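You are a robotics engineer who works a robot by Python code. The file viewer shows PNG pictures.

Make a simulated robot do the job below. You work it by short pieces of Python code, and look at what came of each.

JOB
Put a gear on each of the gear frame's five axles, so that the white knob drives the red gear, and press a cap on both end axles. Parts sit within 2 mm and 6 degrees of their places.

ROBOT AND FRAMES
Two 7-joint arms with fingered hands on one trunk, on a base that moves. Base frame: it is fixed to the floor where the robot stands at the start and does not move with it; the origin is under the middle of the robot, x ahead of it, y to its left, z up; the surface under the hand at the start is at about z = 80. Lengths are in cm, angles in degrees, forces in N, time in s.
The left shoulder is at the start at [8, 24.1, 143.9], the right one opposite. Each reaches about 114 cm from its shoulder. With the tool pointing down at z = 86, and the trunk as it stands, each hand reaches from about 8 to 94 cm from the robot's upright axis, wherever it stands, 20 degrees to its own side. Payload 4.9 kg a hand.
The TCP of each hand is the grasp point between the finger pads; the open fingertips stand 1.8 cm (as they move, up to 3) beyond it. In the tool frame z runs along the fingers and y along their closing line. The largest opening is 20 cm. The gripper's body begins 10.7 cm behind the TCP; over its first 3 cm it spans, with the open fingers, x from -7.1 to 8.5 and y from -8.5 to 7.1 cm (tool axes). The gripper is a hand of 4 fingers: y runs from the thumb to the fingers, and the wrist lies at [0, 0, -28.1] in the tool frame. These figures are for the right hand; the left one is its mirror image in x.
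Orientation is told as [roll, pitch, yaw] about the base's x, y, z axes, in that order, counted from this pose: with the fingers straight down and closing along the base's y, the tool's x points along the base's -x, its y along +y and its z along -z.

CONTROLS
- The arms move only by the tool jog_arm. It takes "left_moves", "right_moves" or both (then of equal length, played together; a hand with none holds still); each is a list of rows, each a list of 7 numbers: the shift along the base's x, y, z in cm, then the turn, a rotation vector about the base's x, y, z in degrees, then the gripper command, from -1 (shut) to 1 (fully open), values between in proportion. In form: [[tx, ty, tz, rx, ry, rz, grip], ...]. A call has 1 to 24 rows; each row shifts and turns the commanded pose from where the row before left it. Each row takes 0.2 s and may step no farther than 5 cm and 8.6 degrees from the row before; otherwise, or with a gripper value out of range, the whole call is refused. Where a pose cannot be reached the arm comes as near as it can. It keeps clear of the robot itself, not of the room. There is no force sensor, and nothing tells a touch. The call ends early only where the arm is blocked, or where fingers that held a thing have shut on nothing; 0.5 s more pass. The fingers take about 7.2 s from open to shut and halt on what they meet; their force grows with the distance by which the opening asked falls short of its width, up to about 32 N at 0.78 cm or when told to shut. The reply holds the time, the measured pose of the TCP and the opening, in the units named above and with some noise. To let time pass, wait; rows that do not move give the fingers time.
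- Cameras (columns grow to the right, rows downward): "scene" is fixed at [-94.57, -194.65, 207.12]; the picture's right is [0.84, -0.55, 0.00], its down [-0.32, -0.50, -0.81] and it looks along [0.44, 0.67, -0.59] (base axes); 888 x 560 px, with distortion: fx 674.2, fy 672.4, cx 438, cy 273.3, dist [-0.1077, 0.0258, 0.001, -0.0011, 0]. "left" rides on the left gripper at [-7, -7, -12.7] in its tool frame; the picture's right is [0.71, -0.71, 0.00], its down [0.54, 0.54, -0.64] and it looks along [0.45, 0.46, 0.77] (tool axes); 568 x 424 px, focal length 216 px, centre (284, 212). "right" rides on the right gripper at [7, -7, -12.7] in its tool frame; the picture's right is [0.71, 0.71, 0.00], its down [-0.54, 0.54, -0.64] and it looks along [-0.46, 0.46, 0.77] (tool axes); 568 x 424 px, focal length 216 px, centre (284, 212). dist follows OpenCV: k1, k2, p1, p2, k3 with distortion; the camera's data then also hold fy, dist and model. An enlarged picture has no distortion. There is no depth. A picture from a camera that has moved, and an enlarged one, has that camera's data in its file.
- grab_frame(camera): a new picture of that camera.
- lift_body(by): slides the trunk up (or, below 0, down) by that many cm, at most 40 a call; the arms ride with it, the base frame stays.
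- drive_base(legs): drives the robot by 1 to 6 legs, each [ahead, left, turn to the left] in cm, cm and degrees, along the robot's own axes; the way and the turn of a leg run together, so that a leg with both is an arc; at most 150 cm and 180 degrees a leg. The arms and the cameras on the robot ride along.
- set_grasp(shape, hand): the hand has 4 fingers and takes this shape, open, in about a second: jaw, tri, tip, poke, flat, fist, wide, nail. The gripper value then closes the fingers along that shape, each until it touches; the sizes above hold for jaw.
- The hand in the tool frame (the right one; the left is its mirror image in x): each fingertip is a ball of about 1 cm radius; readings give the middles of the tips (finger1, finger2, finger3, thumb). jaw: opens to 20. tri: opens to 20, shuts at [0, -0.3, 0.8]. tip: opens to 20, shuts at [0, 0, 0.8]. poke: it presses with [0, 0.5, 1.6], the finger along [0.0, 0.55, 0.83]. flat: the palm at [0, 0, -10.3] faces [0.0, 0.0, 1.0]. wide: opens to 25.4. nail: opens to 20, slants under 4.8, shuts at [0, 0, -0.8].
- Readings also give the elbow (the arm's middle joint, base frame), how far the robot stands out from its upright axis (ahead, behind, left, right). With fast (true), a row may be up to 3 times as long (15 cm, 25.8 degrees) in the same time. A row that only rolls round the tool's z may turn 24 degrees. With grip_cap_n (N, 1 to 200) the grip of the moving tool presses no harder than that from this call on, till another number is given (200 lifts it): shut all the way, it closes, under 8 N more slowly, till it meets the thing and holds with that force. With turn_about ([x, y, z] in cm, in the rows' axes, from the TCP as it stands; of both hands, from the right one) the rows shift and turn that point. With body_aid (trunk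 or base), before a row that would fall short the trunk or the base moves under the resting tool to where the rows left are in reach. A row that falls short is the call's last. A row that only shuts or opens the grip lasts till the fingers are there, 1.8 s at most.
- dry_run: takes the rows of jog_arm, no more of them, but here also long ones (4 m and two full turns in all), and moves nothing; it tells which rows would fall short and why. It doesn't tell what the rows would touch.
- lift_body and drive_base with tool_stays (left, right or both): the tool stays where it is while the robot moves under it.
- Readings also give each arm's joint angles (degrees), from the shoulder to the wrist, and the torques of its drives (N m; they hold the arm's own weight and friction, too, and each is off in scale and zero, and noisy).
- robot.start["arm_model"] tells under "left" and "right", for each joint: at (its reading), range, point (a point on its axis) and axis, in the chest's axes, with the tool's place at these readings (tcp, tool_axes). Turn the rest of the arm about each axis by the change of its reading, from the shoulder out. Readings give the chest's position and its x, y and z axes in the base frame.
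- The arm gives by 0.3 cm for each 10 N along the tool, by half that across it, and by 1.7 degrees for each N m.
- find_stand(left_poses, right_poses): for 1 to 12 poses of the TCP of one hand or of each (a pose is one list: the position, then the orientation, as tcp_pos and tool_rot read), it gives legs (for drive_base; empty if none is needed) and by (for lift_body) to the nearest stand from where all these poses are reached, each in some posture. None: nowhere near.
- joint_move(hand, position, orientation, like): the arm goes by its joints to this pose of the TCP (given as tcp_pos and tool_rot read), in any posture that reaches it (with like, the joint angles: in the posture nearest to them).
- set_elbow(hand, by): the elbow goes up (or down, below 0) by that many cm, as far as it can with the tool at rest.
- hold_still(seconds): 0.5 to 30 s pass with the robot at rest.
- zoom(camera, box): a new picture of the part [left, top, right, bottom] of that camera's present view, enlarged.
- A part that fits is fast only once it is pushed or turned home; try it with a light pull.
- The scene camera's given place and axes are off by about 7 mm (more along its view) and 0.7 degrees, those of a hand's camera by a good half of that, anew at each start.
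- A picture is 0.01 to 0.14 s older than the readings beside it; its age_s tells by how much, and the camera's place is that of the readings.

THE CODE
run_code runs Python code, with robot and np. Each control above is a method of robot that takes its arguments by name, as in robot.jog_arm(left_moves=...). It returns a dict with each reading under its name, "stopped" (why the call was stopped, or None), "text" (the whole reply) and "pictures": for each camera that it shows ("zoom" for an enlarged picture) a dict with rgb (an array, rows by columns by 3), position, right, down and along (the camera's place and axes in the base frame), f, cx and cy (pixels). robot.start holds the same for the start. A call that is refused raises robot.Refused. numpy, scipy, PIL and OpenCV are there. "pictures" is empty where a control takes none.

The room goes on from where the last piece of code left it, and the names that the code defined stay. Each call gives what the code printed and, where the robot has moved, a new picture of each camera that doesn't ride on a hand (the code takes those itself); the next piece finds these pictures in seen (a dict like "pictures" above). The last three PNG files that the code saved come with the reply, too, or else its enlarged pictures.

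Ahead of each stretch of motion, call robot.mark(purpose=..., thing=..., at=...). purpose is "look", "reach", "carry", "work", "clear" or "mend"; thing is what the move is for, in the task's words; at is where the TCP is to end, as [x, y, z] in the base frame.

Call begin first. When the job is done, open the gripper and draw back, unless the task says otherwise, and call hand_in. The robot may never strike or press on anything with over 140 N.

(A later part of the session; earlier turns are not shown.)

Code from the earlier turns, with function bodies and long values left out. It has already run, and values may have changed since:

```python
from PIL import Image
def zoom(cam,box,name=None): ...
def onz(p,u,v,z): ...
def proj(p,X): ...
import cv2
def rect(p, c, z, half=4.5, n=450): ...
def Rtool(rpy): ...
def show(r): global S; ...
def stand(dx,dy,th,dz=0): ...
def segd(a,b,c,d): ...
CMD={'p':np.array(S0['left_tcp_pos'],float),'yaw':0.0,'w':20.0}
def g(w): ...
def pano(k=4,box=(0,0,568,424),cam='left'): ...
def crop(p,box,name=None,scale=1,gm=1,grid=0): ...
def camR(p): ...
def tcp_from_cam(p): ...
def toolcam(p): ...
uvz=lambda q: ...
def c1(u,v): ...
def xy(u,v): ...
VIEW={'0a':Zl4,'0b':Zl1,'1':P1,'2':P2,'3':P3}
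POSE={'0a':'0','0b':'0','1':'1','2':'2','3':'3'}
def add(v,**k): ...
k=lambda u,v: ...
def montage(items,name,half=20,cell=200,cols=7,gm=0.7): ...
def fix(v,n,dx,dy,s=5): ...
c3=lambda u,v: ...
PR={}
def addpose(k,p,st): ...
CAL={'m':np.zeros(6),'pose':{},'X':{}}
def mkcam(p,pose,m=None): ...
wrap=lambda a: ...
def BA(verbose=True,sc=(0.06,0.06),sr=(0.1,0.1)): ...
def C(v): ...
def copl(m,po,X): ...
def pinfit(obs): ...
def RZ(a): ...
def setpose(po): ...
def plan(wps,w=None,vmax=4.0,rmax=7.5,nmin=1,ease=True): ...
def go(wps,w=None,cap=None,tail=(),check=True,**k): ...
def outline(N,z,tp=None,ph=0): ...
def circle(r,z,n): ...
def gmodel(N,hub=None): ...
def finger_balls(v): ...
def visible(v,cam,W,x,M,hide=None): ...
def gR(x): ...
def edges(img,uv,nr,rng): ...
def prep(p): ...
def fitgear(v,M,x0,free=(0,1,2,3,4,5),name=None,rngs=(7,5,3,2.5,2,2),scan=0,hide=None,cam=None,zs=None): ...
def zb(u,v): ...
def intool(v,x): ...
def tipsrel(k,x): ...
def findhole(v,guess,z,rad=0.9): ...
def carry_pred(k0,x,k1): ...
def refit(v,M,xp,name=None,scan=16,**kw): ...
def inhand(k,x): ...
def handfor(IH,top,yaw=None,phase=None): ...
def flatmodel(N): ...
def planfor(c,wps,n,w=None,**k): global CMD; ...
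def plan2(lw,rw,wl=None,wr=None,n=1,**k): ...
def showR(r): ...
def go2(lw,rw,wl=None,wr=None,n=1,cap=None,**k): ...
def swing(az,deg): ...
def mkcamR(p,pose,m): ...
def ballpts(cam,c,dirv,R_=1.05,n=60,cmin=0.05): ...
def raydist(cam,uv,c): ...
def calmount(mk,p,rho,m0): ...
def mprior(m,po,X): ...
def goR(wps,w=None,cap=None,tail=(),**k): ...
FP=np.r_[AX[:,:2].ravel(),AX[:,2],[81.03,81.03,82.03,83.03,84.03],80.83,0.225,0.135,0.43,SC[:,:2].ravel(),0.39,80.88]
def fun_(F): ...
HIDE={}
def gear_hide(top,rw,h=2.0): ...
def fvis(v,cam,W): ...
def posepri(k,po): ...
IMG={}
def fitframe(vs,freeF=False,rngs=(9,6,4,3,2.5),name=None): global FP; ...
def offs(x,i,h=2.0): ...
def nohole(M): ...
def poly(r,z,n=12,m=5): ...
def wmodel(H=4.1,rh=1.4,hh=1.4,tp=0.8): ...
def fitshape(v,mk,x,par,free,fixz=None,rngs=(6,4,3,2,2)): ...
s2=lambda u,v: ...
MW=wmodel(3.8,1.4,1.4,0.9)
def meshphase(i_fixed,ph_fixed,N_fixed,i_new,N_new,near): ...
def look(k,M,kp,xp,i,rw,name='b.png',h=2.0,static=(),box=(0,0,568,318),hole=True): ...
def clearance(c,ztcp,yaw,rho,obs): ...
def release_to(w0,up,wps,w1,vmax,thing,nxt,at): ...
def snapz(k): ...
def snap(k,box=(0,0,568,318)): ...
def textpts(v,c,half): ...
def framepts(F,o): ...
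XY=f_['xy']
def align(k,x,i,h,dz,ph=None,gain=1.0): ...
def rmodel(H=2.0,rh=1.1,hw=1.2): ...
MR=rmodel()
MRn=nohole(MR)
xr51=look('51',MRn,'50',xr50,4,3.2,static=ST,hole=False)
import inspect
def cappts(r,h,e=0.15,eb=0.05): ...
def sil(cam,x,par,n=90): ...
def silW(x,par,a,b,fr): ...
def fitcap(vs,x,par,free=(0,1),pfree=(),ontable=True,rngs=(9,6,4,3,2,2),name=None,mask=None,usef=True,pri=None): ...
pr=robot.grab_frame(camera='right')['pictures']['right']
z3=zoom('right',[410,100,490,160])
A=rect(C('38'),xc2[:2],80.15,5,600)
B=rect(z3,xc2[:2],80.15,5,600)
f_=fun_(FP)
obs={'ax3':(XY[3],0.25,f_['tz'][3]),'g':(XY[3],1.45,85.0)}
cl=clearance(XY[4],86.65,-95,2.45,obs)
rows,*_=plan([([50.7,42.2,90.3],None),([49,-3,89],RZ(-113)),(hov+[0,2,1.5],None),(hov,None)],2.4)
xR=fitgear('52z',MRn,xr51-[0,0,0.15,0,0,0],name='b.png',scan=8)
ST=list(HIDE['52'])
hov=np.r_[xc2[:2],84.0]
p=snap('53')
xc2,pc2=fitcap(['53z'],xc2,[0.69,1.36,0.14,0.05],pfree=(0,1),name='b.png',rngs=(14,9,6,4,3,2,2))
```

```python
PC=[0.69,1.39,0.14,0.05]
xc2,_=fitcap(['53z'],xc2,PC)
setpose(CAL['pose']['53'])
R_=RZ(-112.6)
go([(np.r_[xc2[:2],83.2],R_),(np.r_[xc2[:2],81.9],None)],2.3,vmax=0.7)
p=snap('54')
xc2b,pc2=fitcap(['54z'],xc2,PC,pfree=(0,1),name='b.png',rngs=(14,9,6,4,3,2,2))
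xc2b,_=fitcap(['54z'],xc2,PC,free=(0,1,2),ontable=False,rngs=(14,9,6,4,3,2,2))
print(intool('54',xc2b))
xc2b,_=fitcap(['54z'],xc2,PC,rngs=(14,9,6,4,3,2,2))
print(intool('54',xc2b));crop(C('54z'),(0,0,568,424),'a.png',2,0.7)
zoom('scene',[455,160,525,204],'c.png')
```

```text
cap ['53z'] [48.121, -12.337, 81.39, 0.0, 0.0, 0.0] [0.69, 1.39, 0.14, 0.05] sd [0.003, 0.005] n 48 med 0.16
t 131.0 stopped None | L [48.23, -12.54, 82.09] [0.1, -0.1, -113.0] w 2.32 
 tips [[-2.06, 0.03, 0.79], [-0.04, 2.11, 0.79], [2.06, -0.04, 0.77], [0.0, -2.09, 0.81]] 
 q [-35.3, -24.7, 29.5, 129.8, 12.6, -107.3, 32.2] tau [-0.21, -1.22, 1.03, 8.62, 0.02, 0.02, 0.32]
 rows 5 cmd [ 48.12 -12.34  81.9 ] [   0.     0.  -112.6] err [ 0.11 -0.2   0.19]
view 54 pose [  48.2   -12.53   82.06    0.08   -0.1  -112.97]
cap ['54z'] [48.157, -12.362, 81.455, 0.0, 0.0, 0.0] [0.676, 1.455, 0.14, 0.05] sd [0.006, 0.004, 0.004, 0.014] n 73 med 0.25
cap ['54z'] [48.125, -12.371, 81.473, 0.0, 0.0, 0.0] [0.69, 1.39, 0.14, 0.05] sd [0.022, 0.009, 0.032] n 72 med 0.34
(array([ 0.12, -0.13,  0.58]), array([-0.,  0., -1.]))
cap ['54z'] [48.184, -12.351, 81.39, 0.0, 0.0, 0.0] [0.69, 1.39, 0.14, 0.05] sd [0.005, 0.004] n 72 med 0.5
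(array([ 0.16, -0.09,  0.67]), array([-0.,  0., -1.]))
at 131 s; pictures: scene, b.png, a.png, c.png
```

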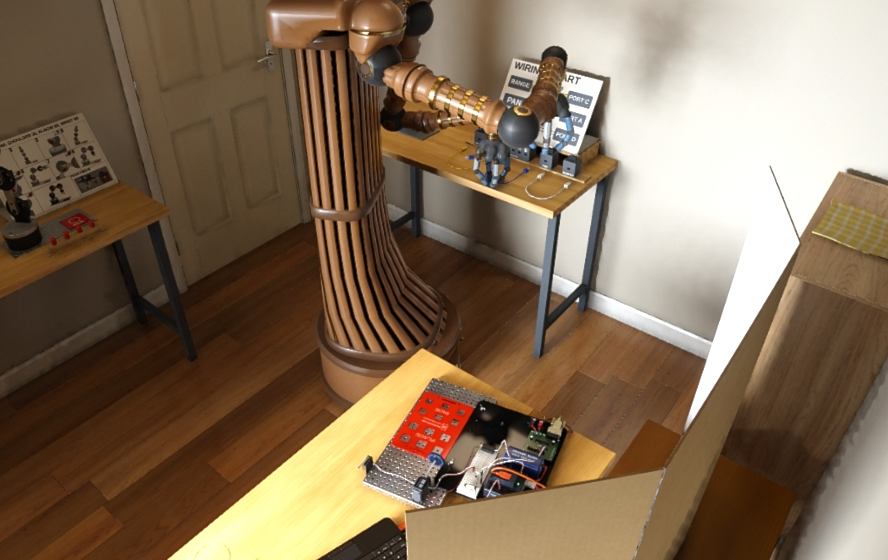

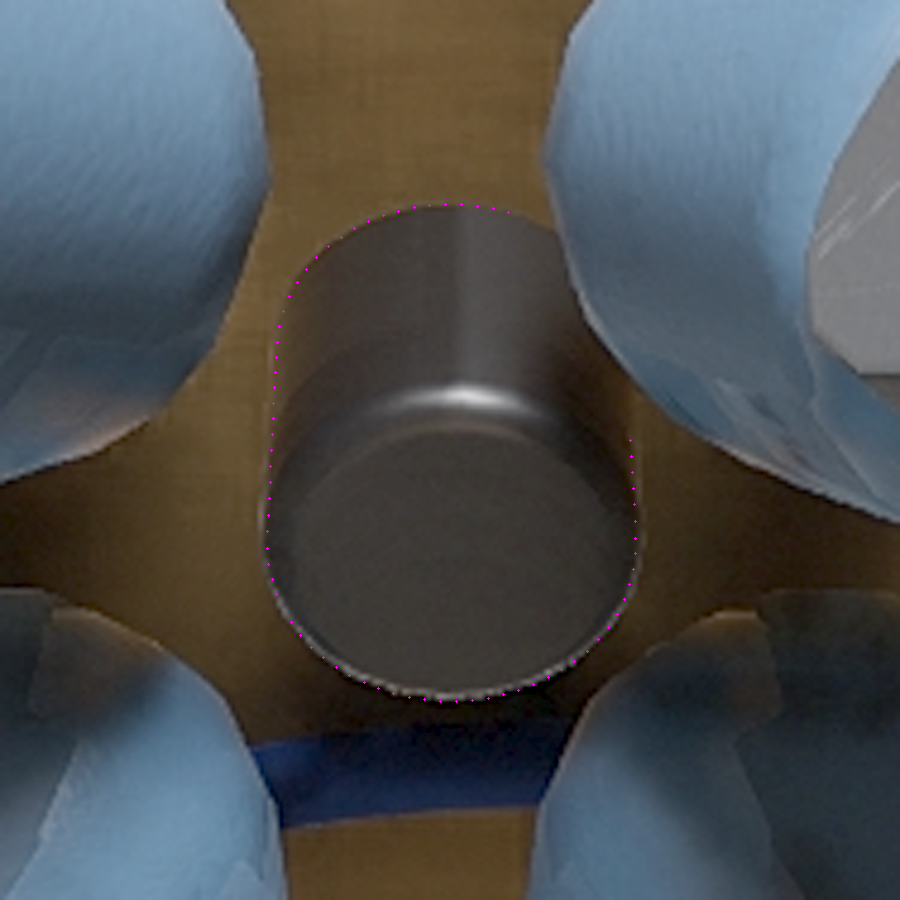

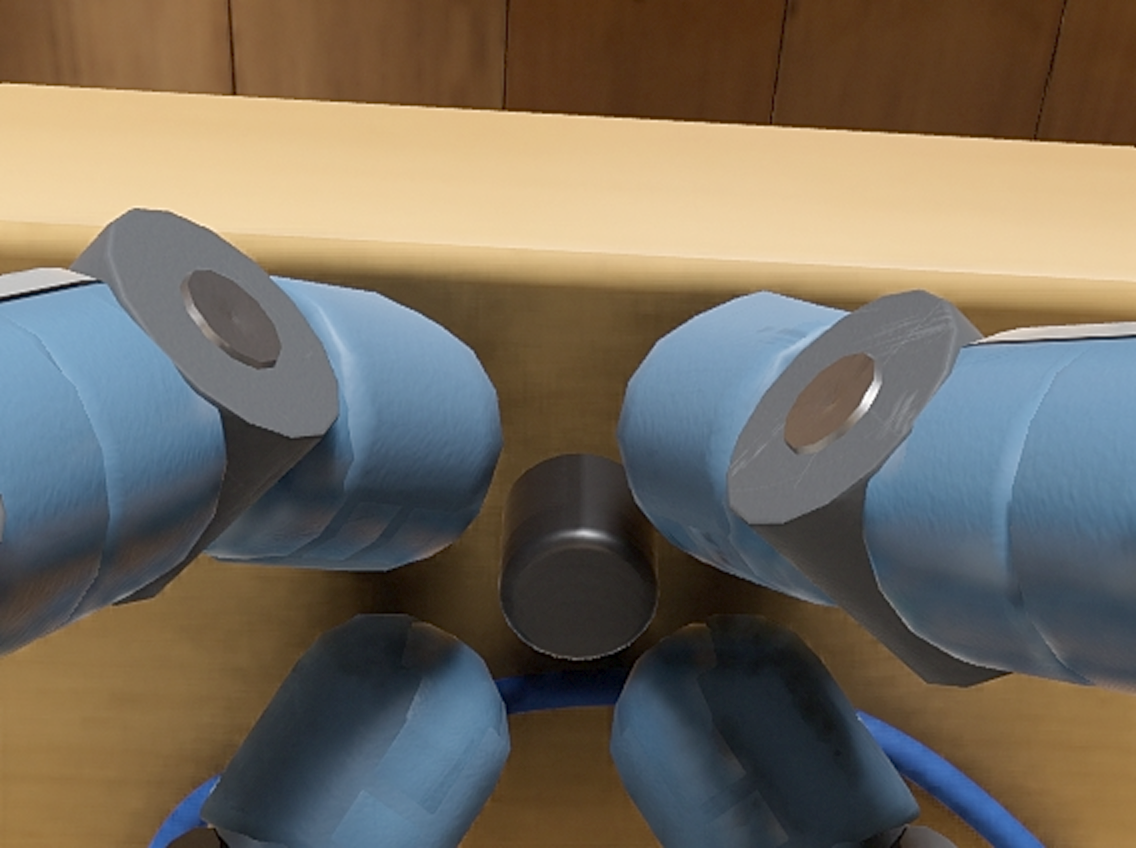

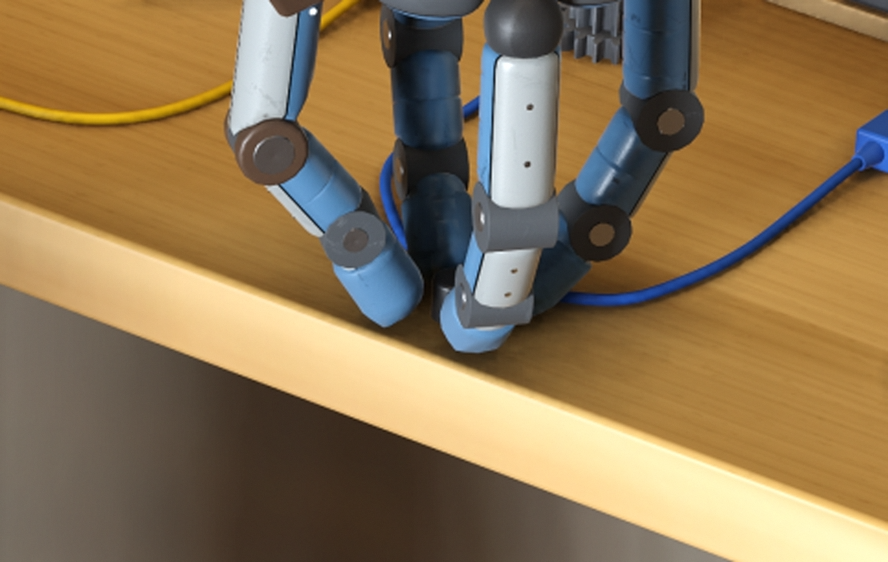

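```python
setpose(CAL['pose']['54'])
go([(CMD['p']+[-0.05,0.15,-0.14],None)],2.3,cap=7,tail=(0,))
snapz('55')
xc,_=fitcap(['55z'],xc2b,PC,name='b.png',rngs=(14,9,6,4,3,2,2));print(intool('55',xc));crop(C('55z'),(0,0,568,424),'a.png',2,0.7)
```

```text
t 132.5 stopped None | L [48.11, -12.41, 82.0] [0.2, -0.2, -113.0] w 1.04 
 tips [[-1.4, 0.0, 0.8], [0.01, 1.36, 0.84], [1.36, 0.02, 0.78], [0.07, -1.43, 0.85]] 
 q [-35.2, -24.9, 29.4, 129.9, 12.7, -107.0, 32.1] tau [-0.72, -2.71, 0.75, 7.67, -0.14, -0.22, 0.33]
 rows 2 cmd [ 48.15 -12.38  81.92] [   0.08   -0.1  -112.97] err [-0.04 -0.03  0.08]
view 55 pose [  48.17  -12.4    81.94    0.15   -0.18 -113.  ]
cap ['55z'] [48.184, -12.351, 81.39, 0.0, 0.0, 0.0] [0.69, 1.39, 0.14, 0.05] sd [0.0, 0.0] n 0 med nan
(array([ 0.05, -0.01,  0.55]), array([-0.,  0., -1.]))
at 132 s; pictures: scene, b.png, a.png
```

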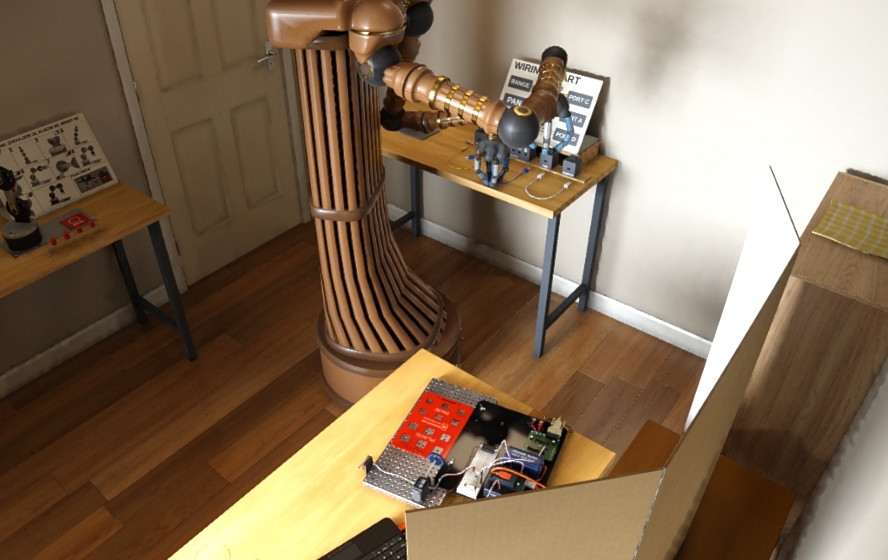

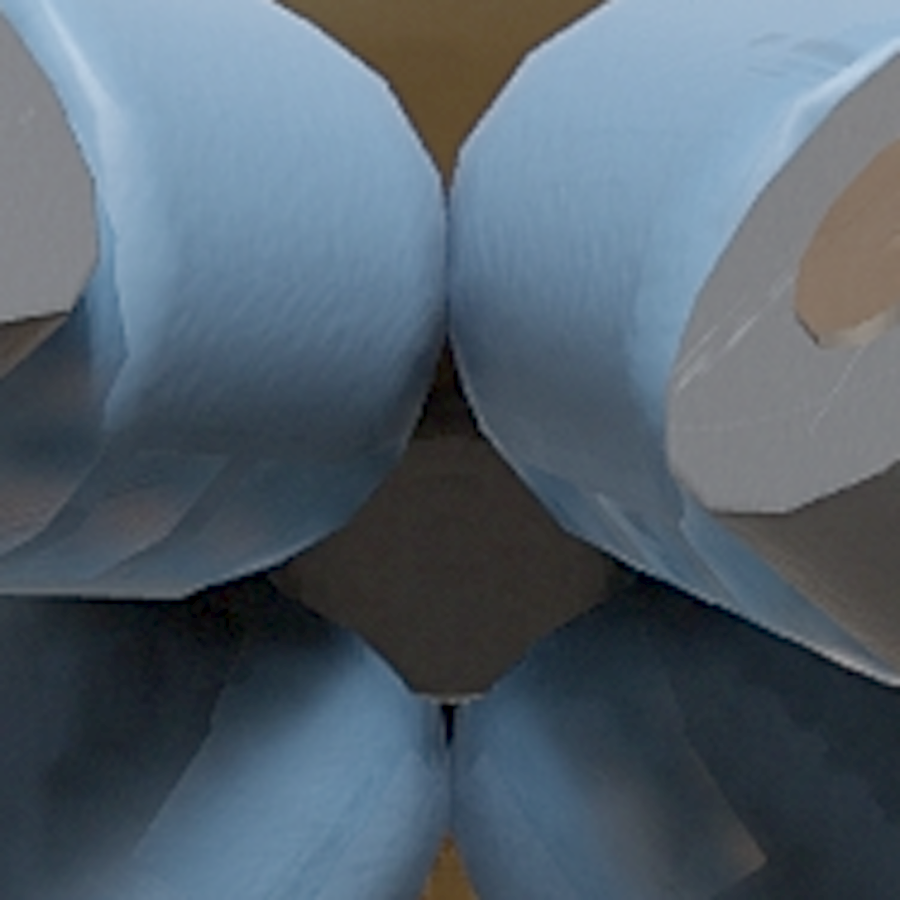

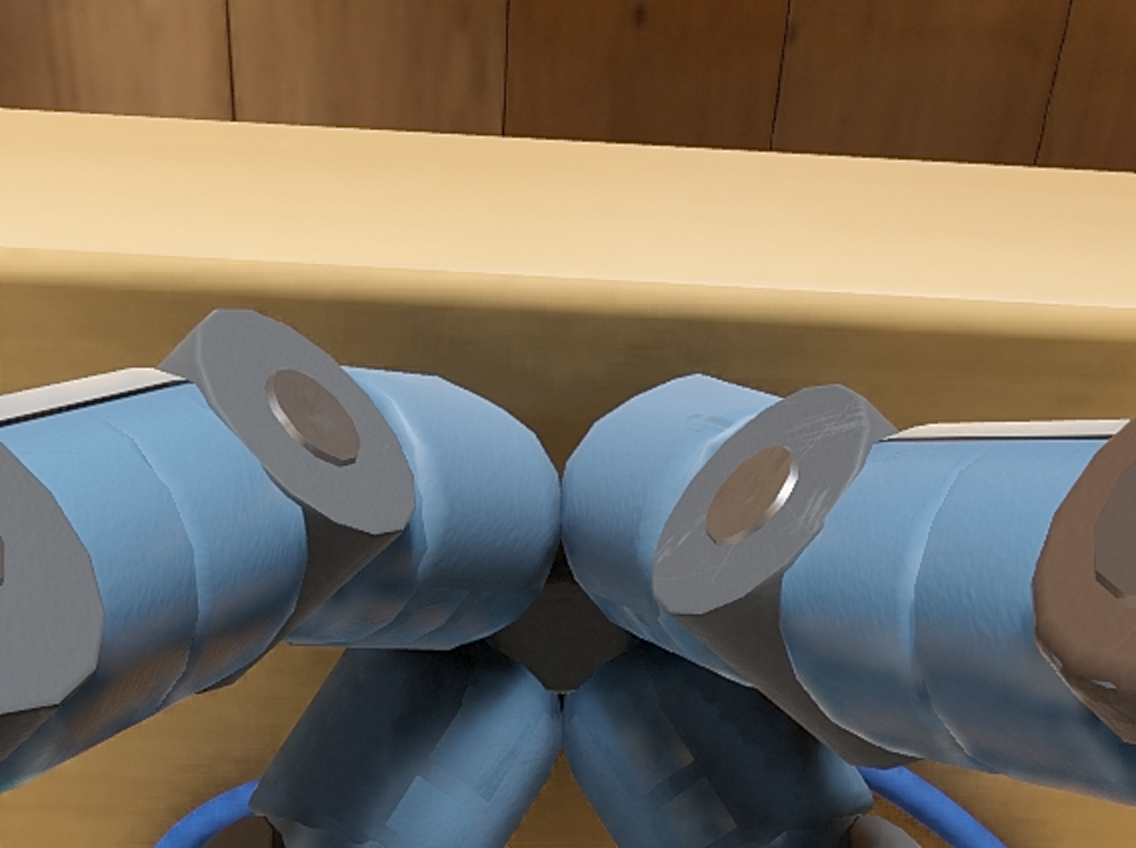

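```python
robot.mark(purpose='carry',thing='cap',at=[float(XY[4][0]),float(XY[4][1]),88.0])
setpose(CAL['pose']['55'])
go([(CMD['p']+[0,0,2.4],None)],0,vmax=0.8)
snapz('56')
Image.fromarray(np.hstack([crop(C(v),(220,240,340,380),None,5.5,0.55) for v in('55z','56z')])).save('a.png')
zoom('scene',[470,165,510,190],'b.png')
pr=robot.grab_frame(camera='right')['pictures']['right'];uv=proj(pr,CMD['p'][None]-[0,0,1.2])[0]
crop(zoom('right',[uv[0]-35,uv[1]-26,uv[0]+35,uv[1]+26]),(0,0,568,424),'c.png',2,0.7)
```

```text
t 134.0 stopped None | L [48.13, -12.41, 84.36] [0.2, -0.2, -113.0] w 1.03 
 tips [[-1.4, 0.0, 0.8], [0.01, 1.36, 0.84], [1.49, 0.02, 0.75], [0.07, -1.43, 0.85]] 
 q [-36.0, -24.3, 30.9, 132.8, 13.2, -110.7, 32.5] tau [-0.85, -1.19, 1.32, 8.18, -0.12, -0.12, 0.35]
 rows 5 cmd [ 48.17 -12.4   84.34] [   0.15   -0.18 -113.  ] err [-0.04 -0.01  0.02]
view 56 pose [  48.15  -12.49   84.39    0.2    -0.18 -112.98]
at 134 s; pictures: scene, a.png, b.png, c.png
```

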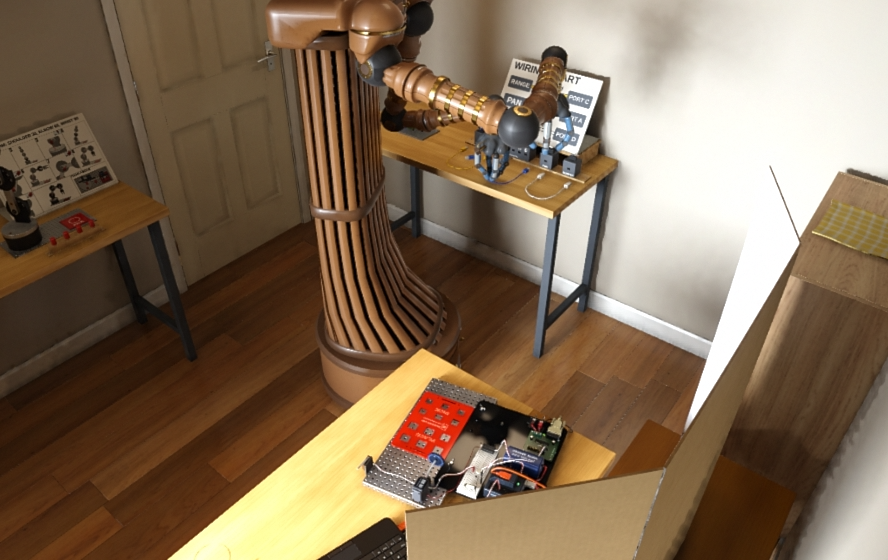

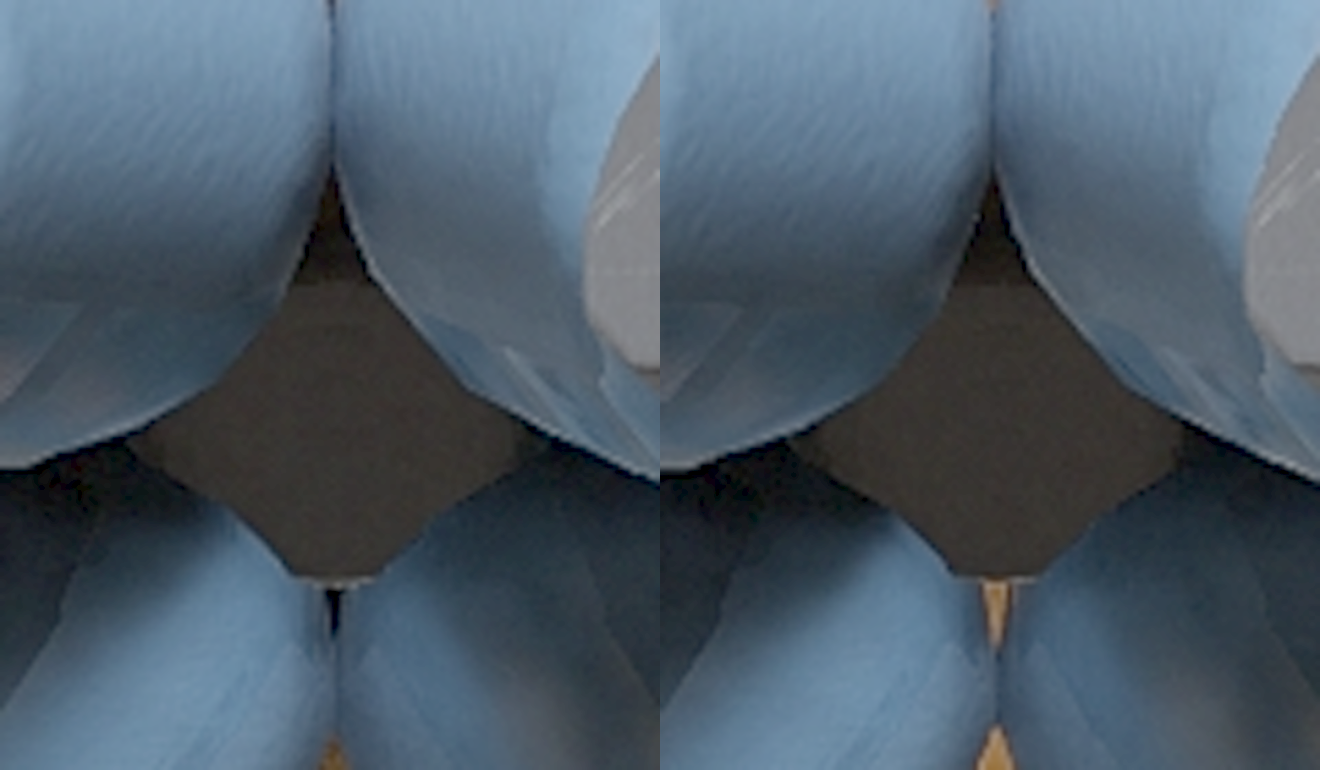

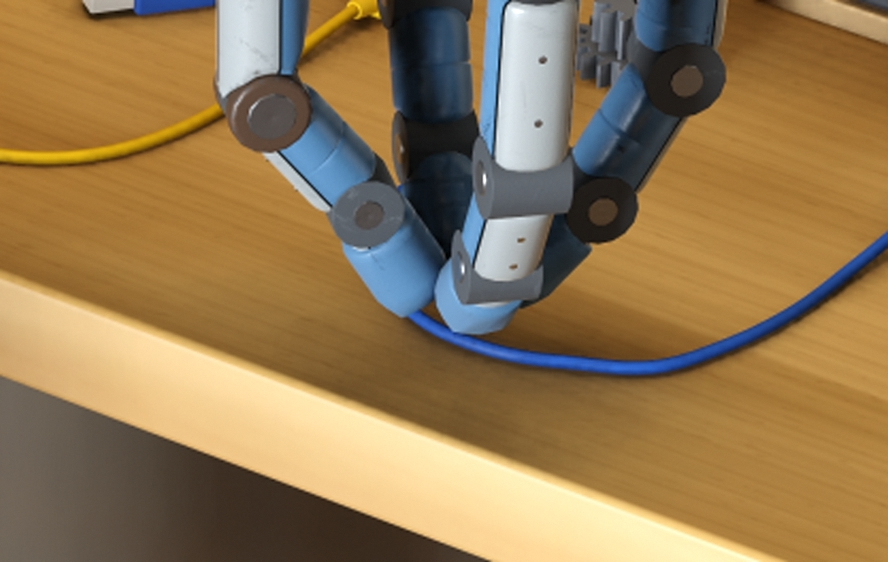

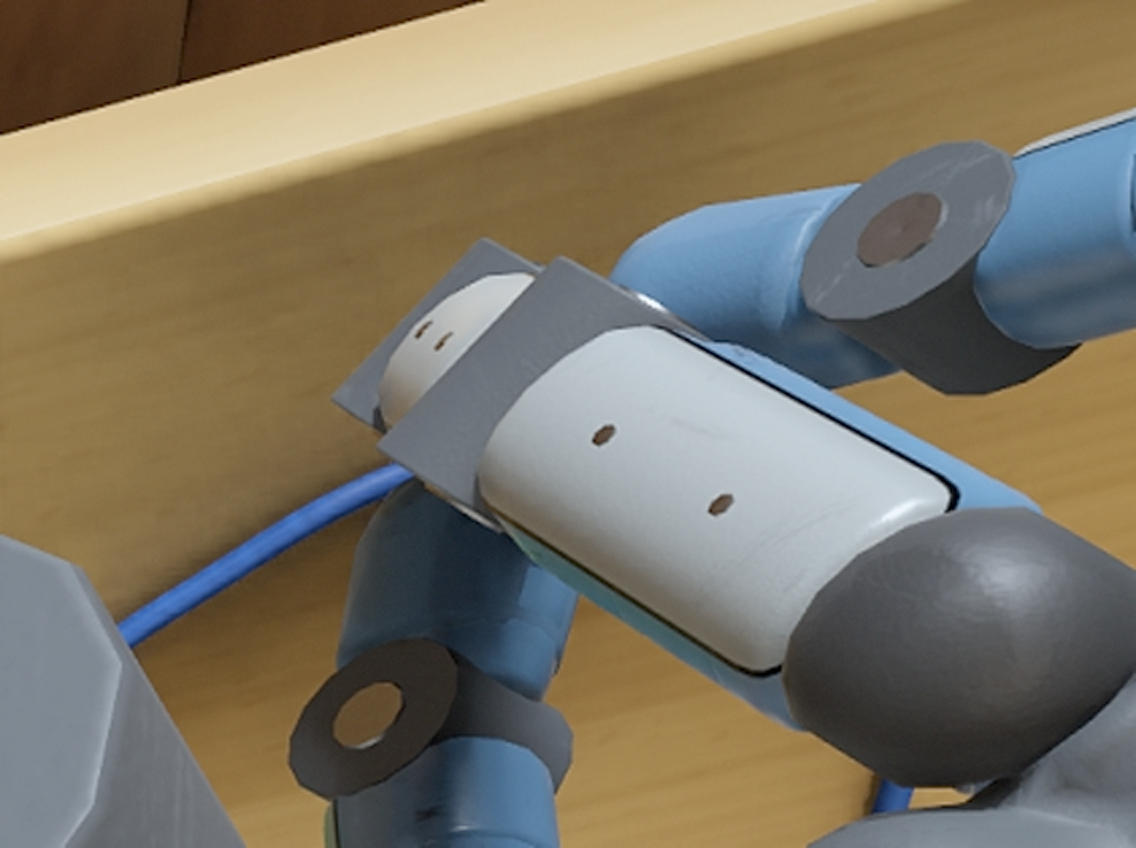

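```python
def avgzoom(k,n=8,box=(247,168,317,220)):
    ps=[zoom('left',box) for _ in range(n)];p=dict(ps[0]);p['rgbf']=np.mean([np.asarray(q['rgb'],float) for q in ps],0);p['rgb']=p['rgbf'].round().astype(np.uint8)
    VIEW[k+'a']=p;POSE[k+'a']=k;return p
def showcap(k,x,name,lo=15,hi=85):
    v=k+'a';cam=C(v);im=np.clip((VIEW[v]['rgbf']-lo)/(hi-lo),0,1)*255;sc=4
    c=proj(cam,x[None,:3])[0];l0=np.floor(c-[110,130]).astype(int)
    im=cv2.resize(im.astype(np.uint8)[l0[1]:l0[1]+230,l0[0]:l0[0]+220],None,fx=sc,fy=sc,interpolation=cv2.INTER_CUBIC)
    for r,z in((0.56,0),(0.7,-0.14),(0.7,-1.4)):
        for q in proj(cam,gR(x).apply(circle(r,z,48)[0])+x[:3]): cv2.circle(im,tuple(np.round((q-l0)*sc-0.5).astype(int).tolist()),1,(255,0,255),-1)
    Image.fromarray(im).save(name);return l0,sc
def fromtool(k,t):
    po=CAL['pose'][k];R=Rtool(po[3:]);n=-R[:,2];return np.r_[po[:3]+R@np.array(t,float),np.degrees([-n[1],n[0]]),0]
p=avgzoom('56');print(p['rgb'].shape,p['f'])
xq=fromtool('56',[0.0,-0.03,0.55]);print(showcap('56',xq,'a.png'))
VIEW['54a']=dict(VIEW['54z']);VIEW['54a']['rgbf']=np.asarray(VIEW['54z']['rgb'],float);POSE['54a']='54'
x54,_=fitcap(['54z'],xc2b,[0.7,1.4,0.14,0.05]);print(intool('54',x54))
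im=crop(C('54z'),(235,215,345,345),None,8,0.6)
for r,z in((0.56,0),(0.7,-0.14),(0.7,-1.4)):
    for q in proj(C('54z'),circle(r,z,48)[0]+x54[:3]): cv2.circle(im,tuple(np.round((q-[235,215])*8-0.5).astype(int).tolist()),1,(255,0,255),-1)
Image.fromarray(im).save('b.png')
import re
for n_ in sorted(globals()):
    m=re.match(r'x([a-z])(\d\d)$',n_)
    if m and m.group(2) in POSE and np.shape(globals()[n_])==(6,):
        k=m.group(2);t,a=intool(k,globals()[n_]);T=np.array(VIEW[k]['S']['left_fingertips']);c=t+a*(0.8-t[2])/a[2]
        print(n_,t.round(2),'at tips',c[:2].round(3),'tipc',((T[0,0]+T[2,0])/2).round(2),((T[1,1]+T[3,1])/2).round(2),VIEW[k]['S']['left_grip_width'])
```

```text
(424, 568, 3) 1755.4
(array([183, 126]), 4)
cap ['54z'] [48.172, -12.344, 81.4, 0.0, 0.0, 0.0] [0.7, 1.4, 0.14, 0.05] sd [0.004, 0.003] n 72 med 0.37
(array([ 0.17, -0.1 ,  0.66]), array([-0.,  0., -1.]))
xg35 [ 0.22 -0.    2.69] at tips [0.22 0.  ] tipc -0.09 -0.06 3.0
xg36 [-0.03 -0.07  0.65] at tips [-0.03 -0.07] tipc -0.01 -0.04 3.34
xg37 [-0.08 -0.    0.6 ] at tips [-0.08 -0.  ] tipc -0.05 0.0 2.2
xg38 [-0.07 -0.    0.62] at tips [-0.07 -0.  ] tipc -0.05 0.0 2.19
xg39 [-0.07 -0.03  0.63] at tips [-0.07 -0.02] tipc -0.05 0.0 2.23
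xg40 [-0.07  0.03  0.62] at tips [-0.07  0.04] tipc -0.07 0.1 2.25
xg41 [-0.07  0.03  0.62] at tips [-0.07  0.04] tipc -0.07 0.1 2.25
xg42 [-0.07  0.07  0.62] at tips [-0.06  0.07] tipc -0.06 0.17 2.26
xg43 [0.01 0.13 0.91] at tips [0.01 0.13] tipc 0.03 -0.03 2.98
xr44 [-0.13  0.04  2.7 ] at tips [-0.12  0.04] tipc 0.04 0.05 2.81
xr45 [ 0.01 -0.01  0.6 ] at tips [ 0.01 -0.01] tipc 0.08 0.05 2.81
xr46 [-0.01 -0.06  0.54] at tips [-0.01 -0.06] tipc 0.04 0.02 1.85
xr47 [-0.   -0.07  0.56] at tips [-0.   -0.07] tipc 0.04 -0.09 1.85
xr48 [-0.   -0.07  0.56] at tips [-0.   -0.07] tipc 0.04 -0.09 1.85
xr49 [ 0.01 -0.07  0.55] at tips [ 0.   -0.07] tipc 0.04 -0.09 1.85
xr50 [ 0.01 -0.07  0.55] at tips [ 0.   -0.07] tipc 0.04 -0.09 1.85
xr51 [ 0.02 -0.08  0.56] at tips [ 0.02 -0.08] tipc 0.04 -0.08 1.85
xw23 [-0.01  0.01  0.01] at tips [-0.01  0.01] tipc -0.02 0.15 2.04
xw24 [-0.    0.03  0.01] at tips [-0.01  0.02] tipc -0.02 0.14 2.02
xw25 [-0.01  0.03  0.02] at tips [-0.02  0.02] tipc -0.02 0.14 2.01
xw26 [-0.02  0.04 -0.01] at tips [-0.03  0.04] tipc 0.03 0.09 2.05
xy27 [-0.1   0.05  2.52] at tips [-0.1   0.06] tipc 0.02 0.02 2.99
xy28 [0.03 0.02 0.84] at tips [0.03 0.02] tipc 0.02 0.02 2.99
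xy29 [-0.04  0.02  0.56] at tips [-0.04  0.02] tipc -0.05 0.05 2.23
xy30 [0.01 0.05 0.6 ] at tips [0.   0.05] tipc 0.02 0.05 2.23
xy31 [0.01 0.05 0.6 ] at tips [0.01 0.05] tipc 0.02 0.05 2.23
xy32 [0.01 0.04 0.59] at tips [0.01 0.04] tipc -0.04 0.05 2.24
xy33 [-0.03  0.04  0.58] at tips [-0.03  0.04] tipc -0.04 0.11 2.26
at 134 s; pictures: a.png, b.png
```

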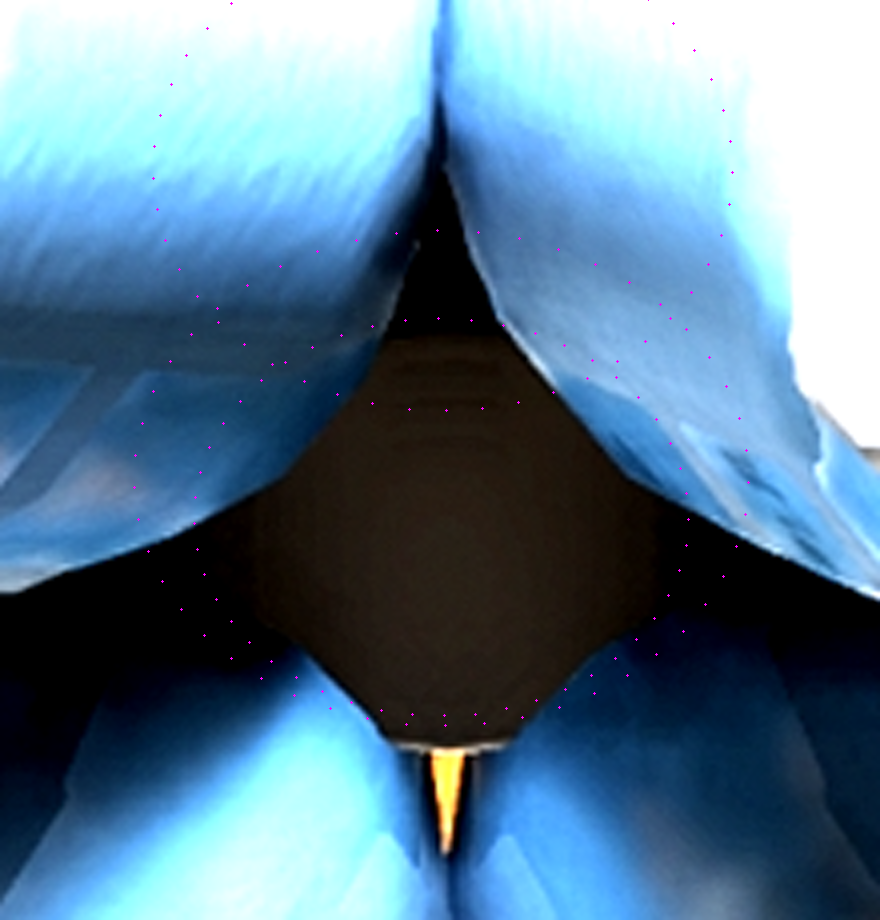

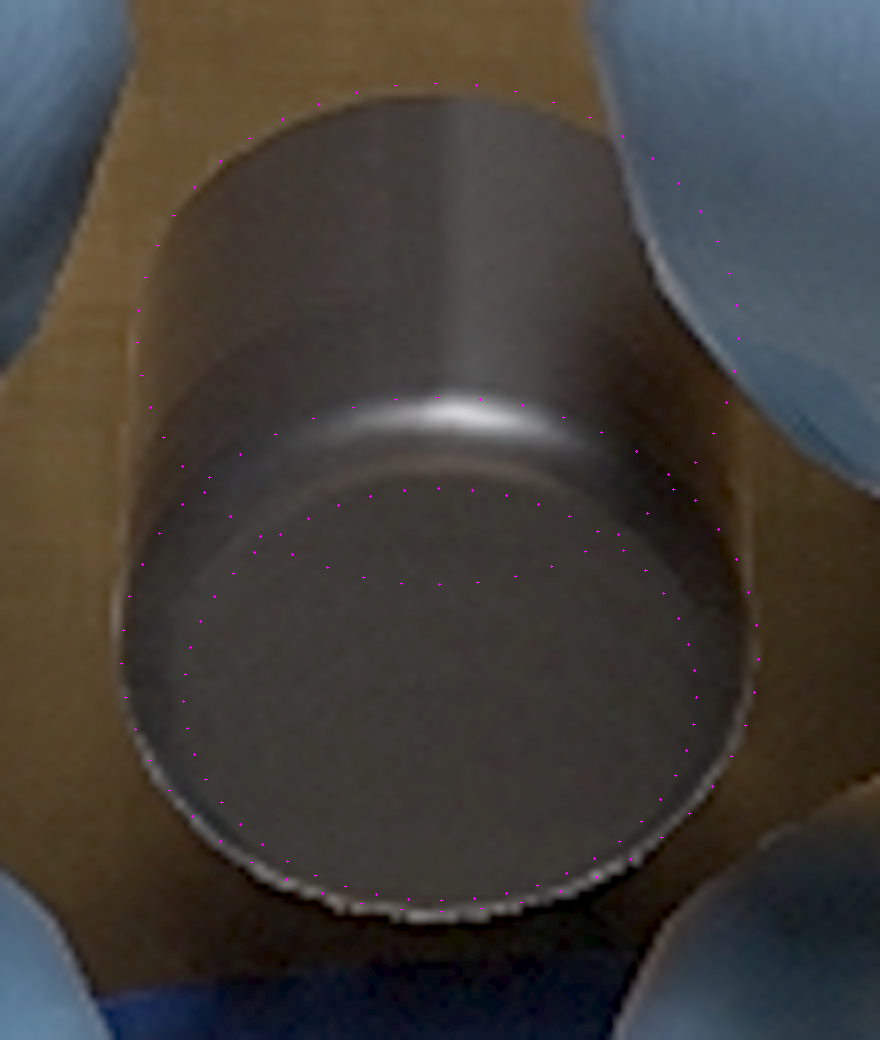

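```python
TC=np.array([0.025,-0.025,0.52])
def hand_for_cap(i,zb,yaw,t=TC):
    R=Rtool([0,0,yaw]);return np.r_[XY[i],zb+1.4]-R@t,RZ(yaw)
setpose(CAL['pose']['56'])
ph,Rh=hand_for_cap(4,f_['tz'][4]+0.45,-95)
go([(CMD['p']+[0.2,5,2.5],None),(ph+[-0.4,-8,2.6],Rh),(ph+[0,-0.8,1.3],None),(ph,None)],0,vmax=[3.5,4.5,3.0,1.0])
def lookcap(k,i,t=TC):
    p=snap(k);HIDE[k]=list(ST);fitframe([k],rngs=(10,7,4,3,2));avgzoom(k);x=fromtool(k,t);offs(x,i,1.4);print(' tilt',x[3:5]);showcap(k,x,'b.png',10,110);crop(p,(0,0,2272,1300),'a.png',0.6,0.7);return x
x=lookcap('57',4)
xr=fitgear('57z',MRn,xR,free=(0,1,5),name='c.png',scan=8);print(xr[:2]-xR[:2])
```

```text
t 137.6 stopped None | L [50.65, 42.36, 89.19] [-0.2, 0.2, -95.0] w 1.04 
 tips [[-1.4, 0.0, 0.8], [0.01, 1.36, 0.84], [1.48, 0.03, 0.75], [0.07, -1.43, 0.85]] 
 q [-14.6, -54.8, 74.8, 116.5, 52.0, -94.0, -7.1] tau [0.16, -21.7, 7.73, 5.61, -0.09, 0.04, 0.43]
 rows 16 cmd [50.71 42.24 89.22] [  0.   0. -95.] err [-0.06  0.12 -0.03]
view 57 pose [ 46.22  38.56  96.99  -0.25   0.22 -95.05]
 frame 57 n 144 feat [3, 4, 5, 6, 9] med 0.0 pose [45.92, 38.399, 97.48, -0.186, 0.235, -95.024] sd [0.04, 0.032, 0.069] d_read [-1.04 -0.8   1.79]
 bottom-axle [-4.8, -3.837] top-axle [-4.796, -3.843] over tip 8.71 over collar 11.517
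 tilt [0.25 0.17]
fit 57z [50.678, 42.278, 85.974, -0.181, 0.183, -11.715] sd [0.004, 0.004, 0.08] n 278 med 0.04
[0.01 0.01]
at 138 s; pictures: scene, b.png, a.png, c.png
```

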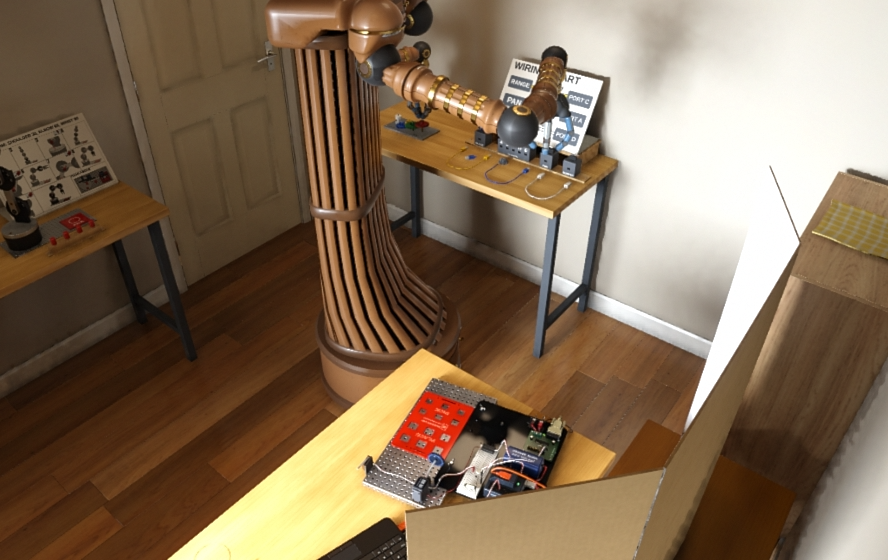

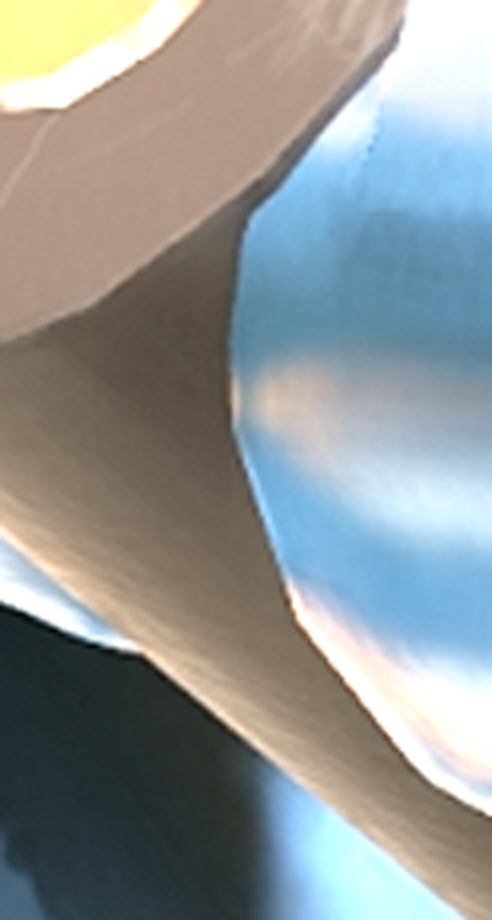

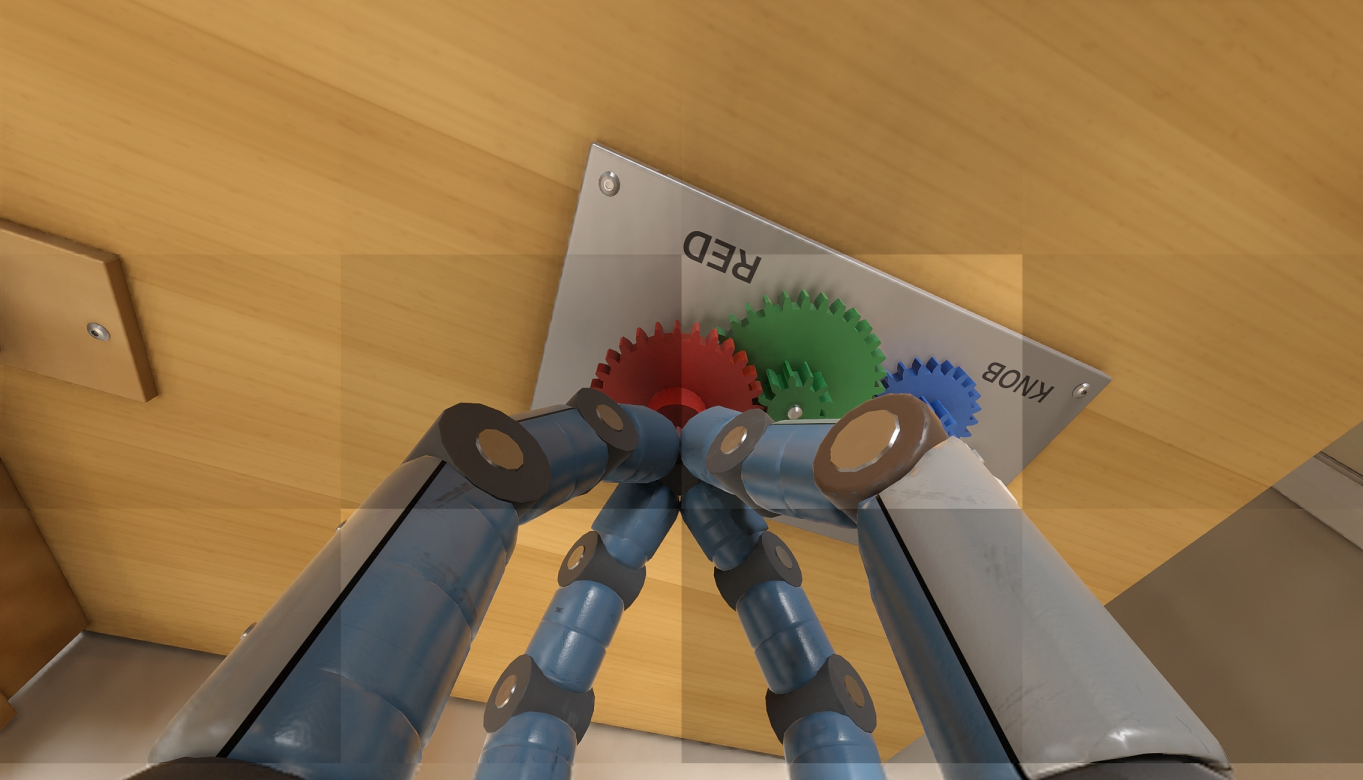

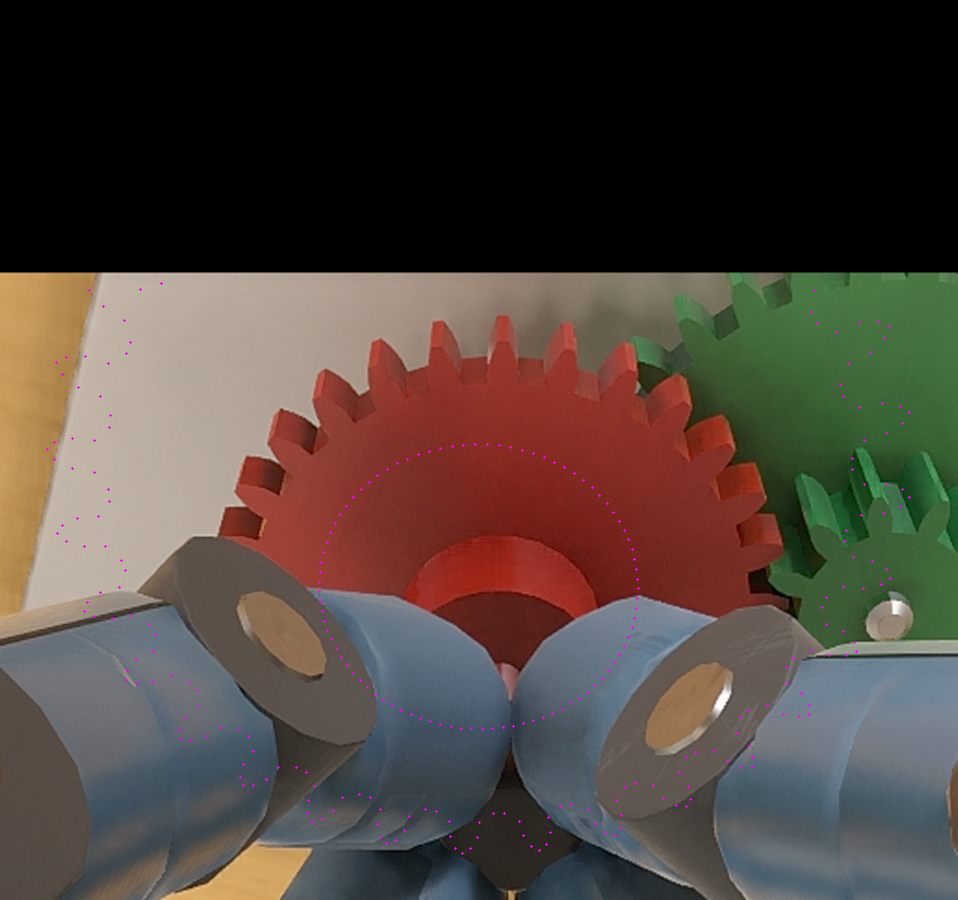

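```python
import types,dis,builtins
def globs(co):
    s={i.argval for i in dis.get_instructions(co) if i.opname=='LOAD_GLOBAL'}
    for c_ in co.co_consts:
        if isinstance(c_,types.CodeType): s|=globs(c_)
    return s
seen_=set();todo=['snap','snapz','fitframe','fitgear','go','C','intool','offs','align','Rtool'];data=set()
while todo:
    n_=todo.pop()
    if n_ in seen_ or n_ not in globals(): continue
    seen_.add(n_);o_=globals()[n_]
    if isinstance(o_,types.FunctionType) and o_.__globals__ is globals(): todo+=list(globs(o_.__code__))
    else: data.add(n_)
print(sorted(data))
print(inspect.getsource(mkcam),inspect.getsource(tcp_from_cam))
TCAP=np.array([0.025,-0.025,0.52]);TC=np.array([-7,-7,-12.7])
print(tcp_from_cam(VIEW['52']),PR['52'])
```

```text
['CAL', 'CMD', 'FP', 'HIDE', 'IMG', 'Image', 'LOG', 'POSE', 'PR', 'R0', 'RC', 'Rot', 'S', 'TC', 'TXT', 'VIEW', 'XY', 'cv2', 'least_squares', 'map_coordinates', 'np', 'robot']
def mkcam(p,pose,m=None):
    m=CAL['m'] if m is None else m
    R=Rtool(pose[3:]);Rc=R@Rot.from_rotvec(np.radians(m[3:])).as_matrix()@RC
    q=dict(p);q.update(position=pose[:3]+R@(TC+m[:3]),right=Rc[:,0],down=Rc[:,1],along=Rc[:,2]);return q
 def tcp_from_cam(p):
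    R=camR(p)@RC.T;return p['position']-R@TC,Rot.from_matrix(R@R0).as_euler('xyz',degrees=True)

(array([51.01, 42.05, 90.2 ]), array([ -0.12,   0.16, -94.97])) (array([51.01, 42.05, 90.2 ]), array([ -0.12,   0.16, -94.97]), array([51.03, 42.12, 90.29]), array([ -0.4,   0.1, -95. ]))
at 138 s; pictures: none, as the robot has not moved
```

```python
def hand_for_cap(i,zb,yaw,t=None):
    t=TCAP if t is None else t
    R=Rtool([0,0,yaw]);return np.r_[XY[i],zb+1.4]-R@t,RZ(yaw)
def lookcap(k,i,t=None):
    t=TCAP if t is None else t
    for s_ in('','z','a'): IMG.pop(k+s_,None)
    p=snap(k);HIDE[k]=list(ST);fitframe([k],rngs=(10,7,4,3,2));avgzoom(k);x=fromtool(k,t);offs(x,i,1.4);print(' tilt',x[3:5]);showcap(k,x,'b.png',10,110);crop(p,(0,0,2272,1300),'a.png',0.6,0.7);return x
x=lookcap('57',4)
xr=fitgear('57z',MRn,xR,free=(0,1,5),name='c.png',scan=8);print((xr[:2]-xR[:2]).round(3).tolist(),(xr[:2]-XY[4]).round(3).tolist())
```

```text
view 57 pose [ 50.73  42.43  89.06  -0.25   0.22 -95.05]
 frame 57 n 190 feat [6, 7, 9, 10] med 0.25 pose [50.699, 42.409, 89.022, -0.263, 0.241, -95.044] sd [0.009, 0.007, 0.015] d_read [-0.01 -0.01 -0.06]
 bottom-axle [-0.024, 0.173] top-axle [-0.018, 0.167] over tip 0.252 over collar 3.059
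 tilt [0.26 0.24]
fit 57z [50.669, 42.27, 85.974, -0.181, 0.183, -9.248] sd [0.004, 0.004, 0.096] n 124 med 0.34
[-0.001, 0.001] [-0.023, -0.002]
at 138 s; pictures: b.png, a.png, c.png
```

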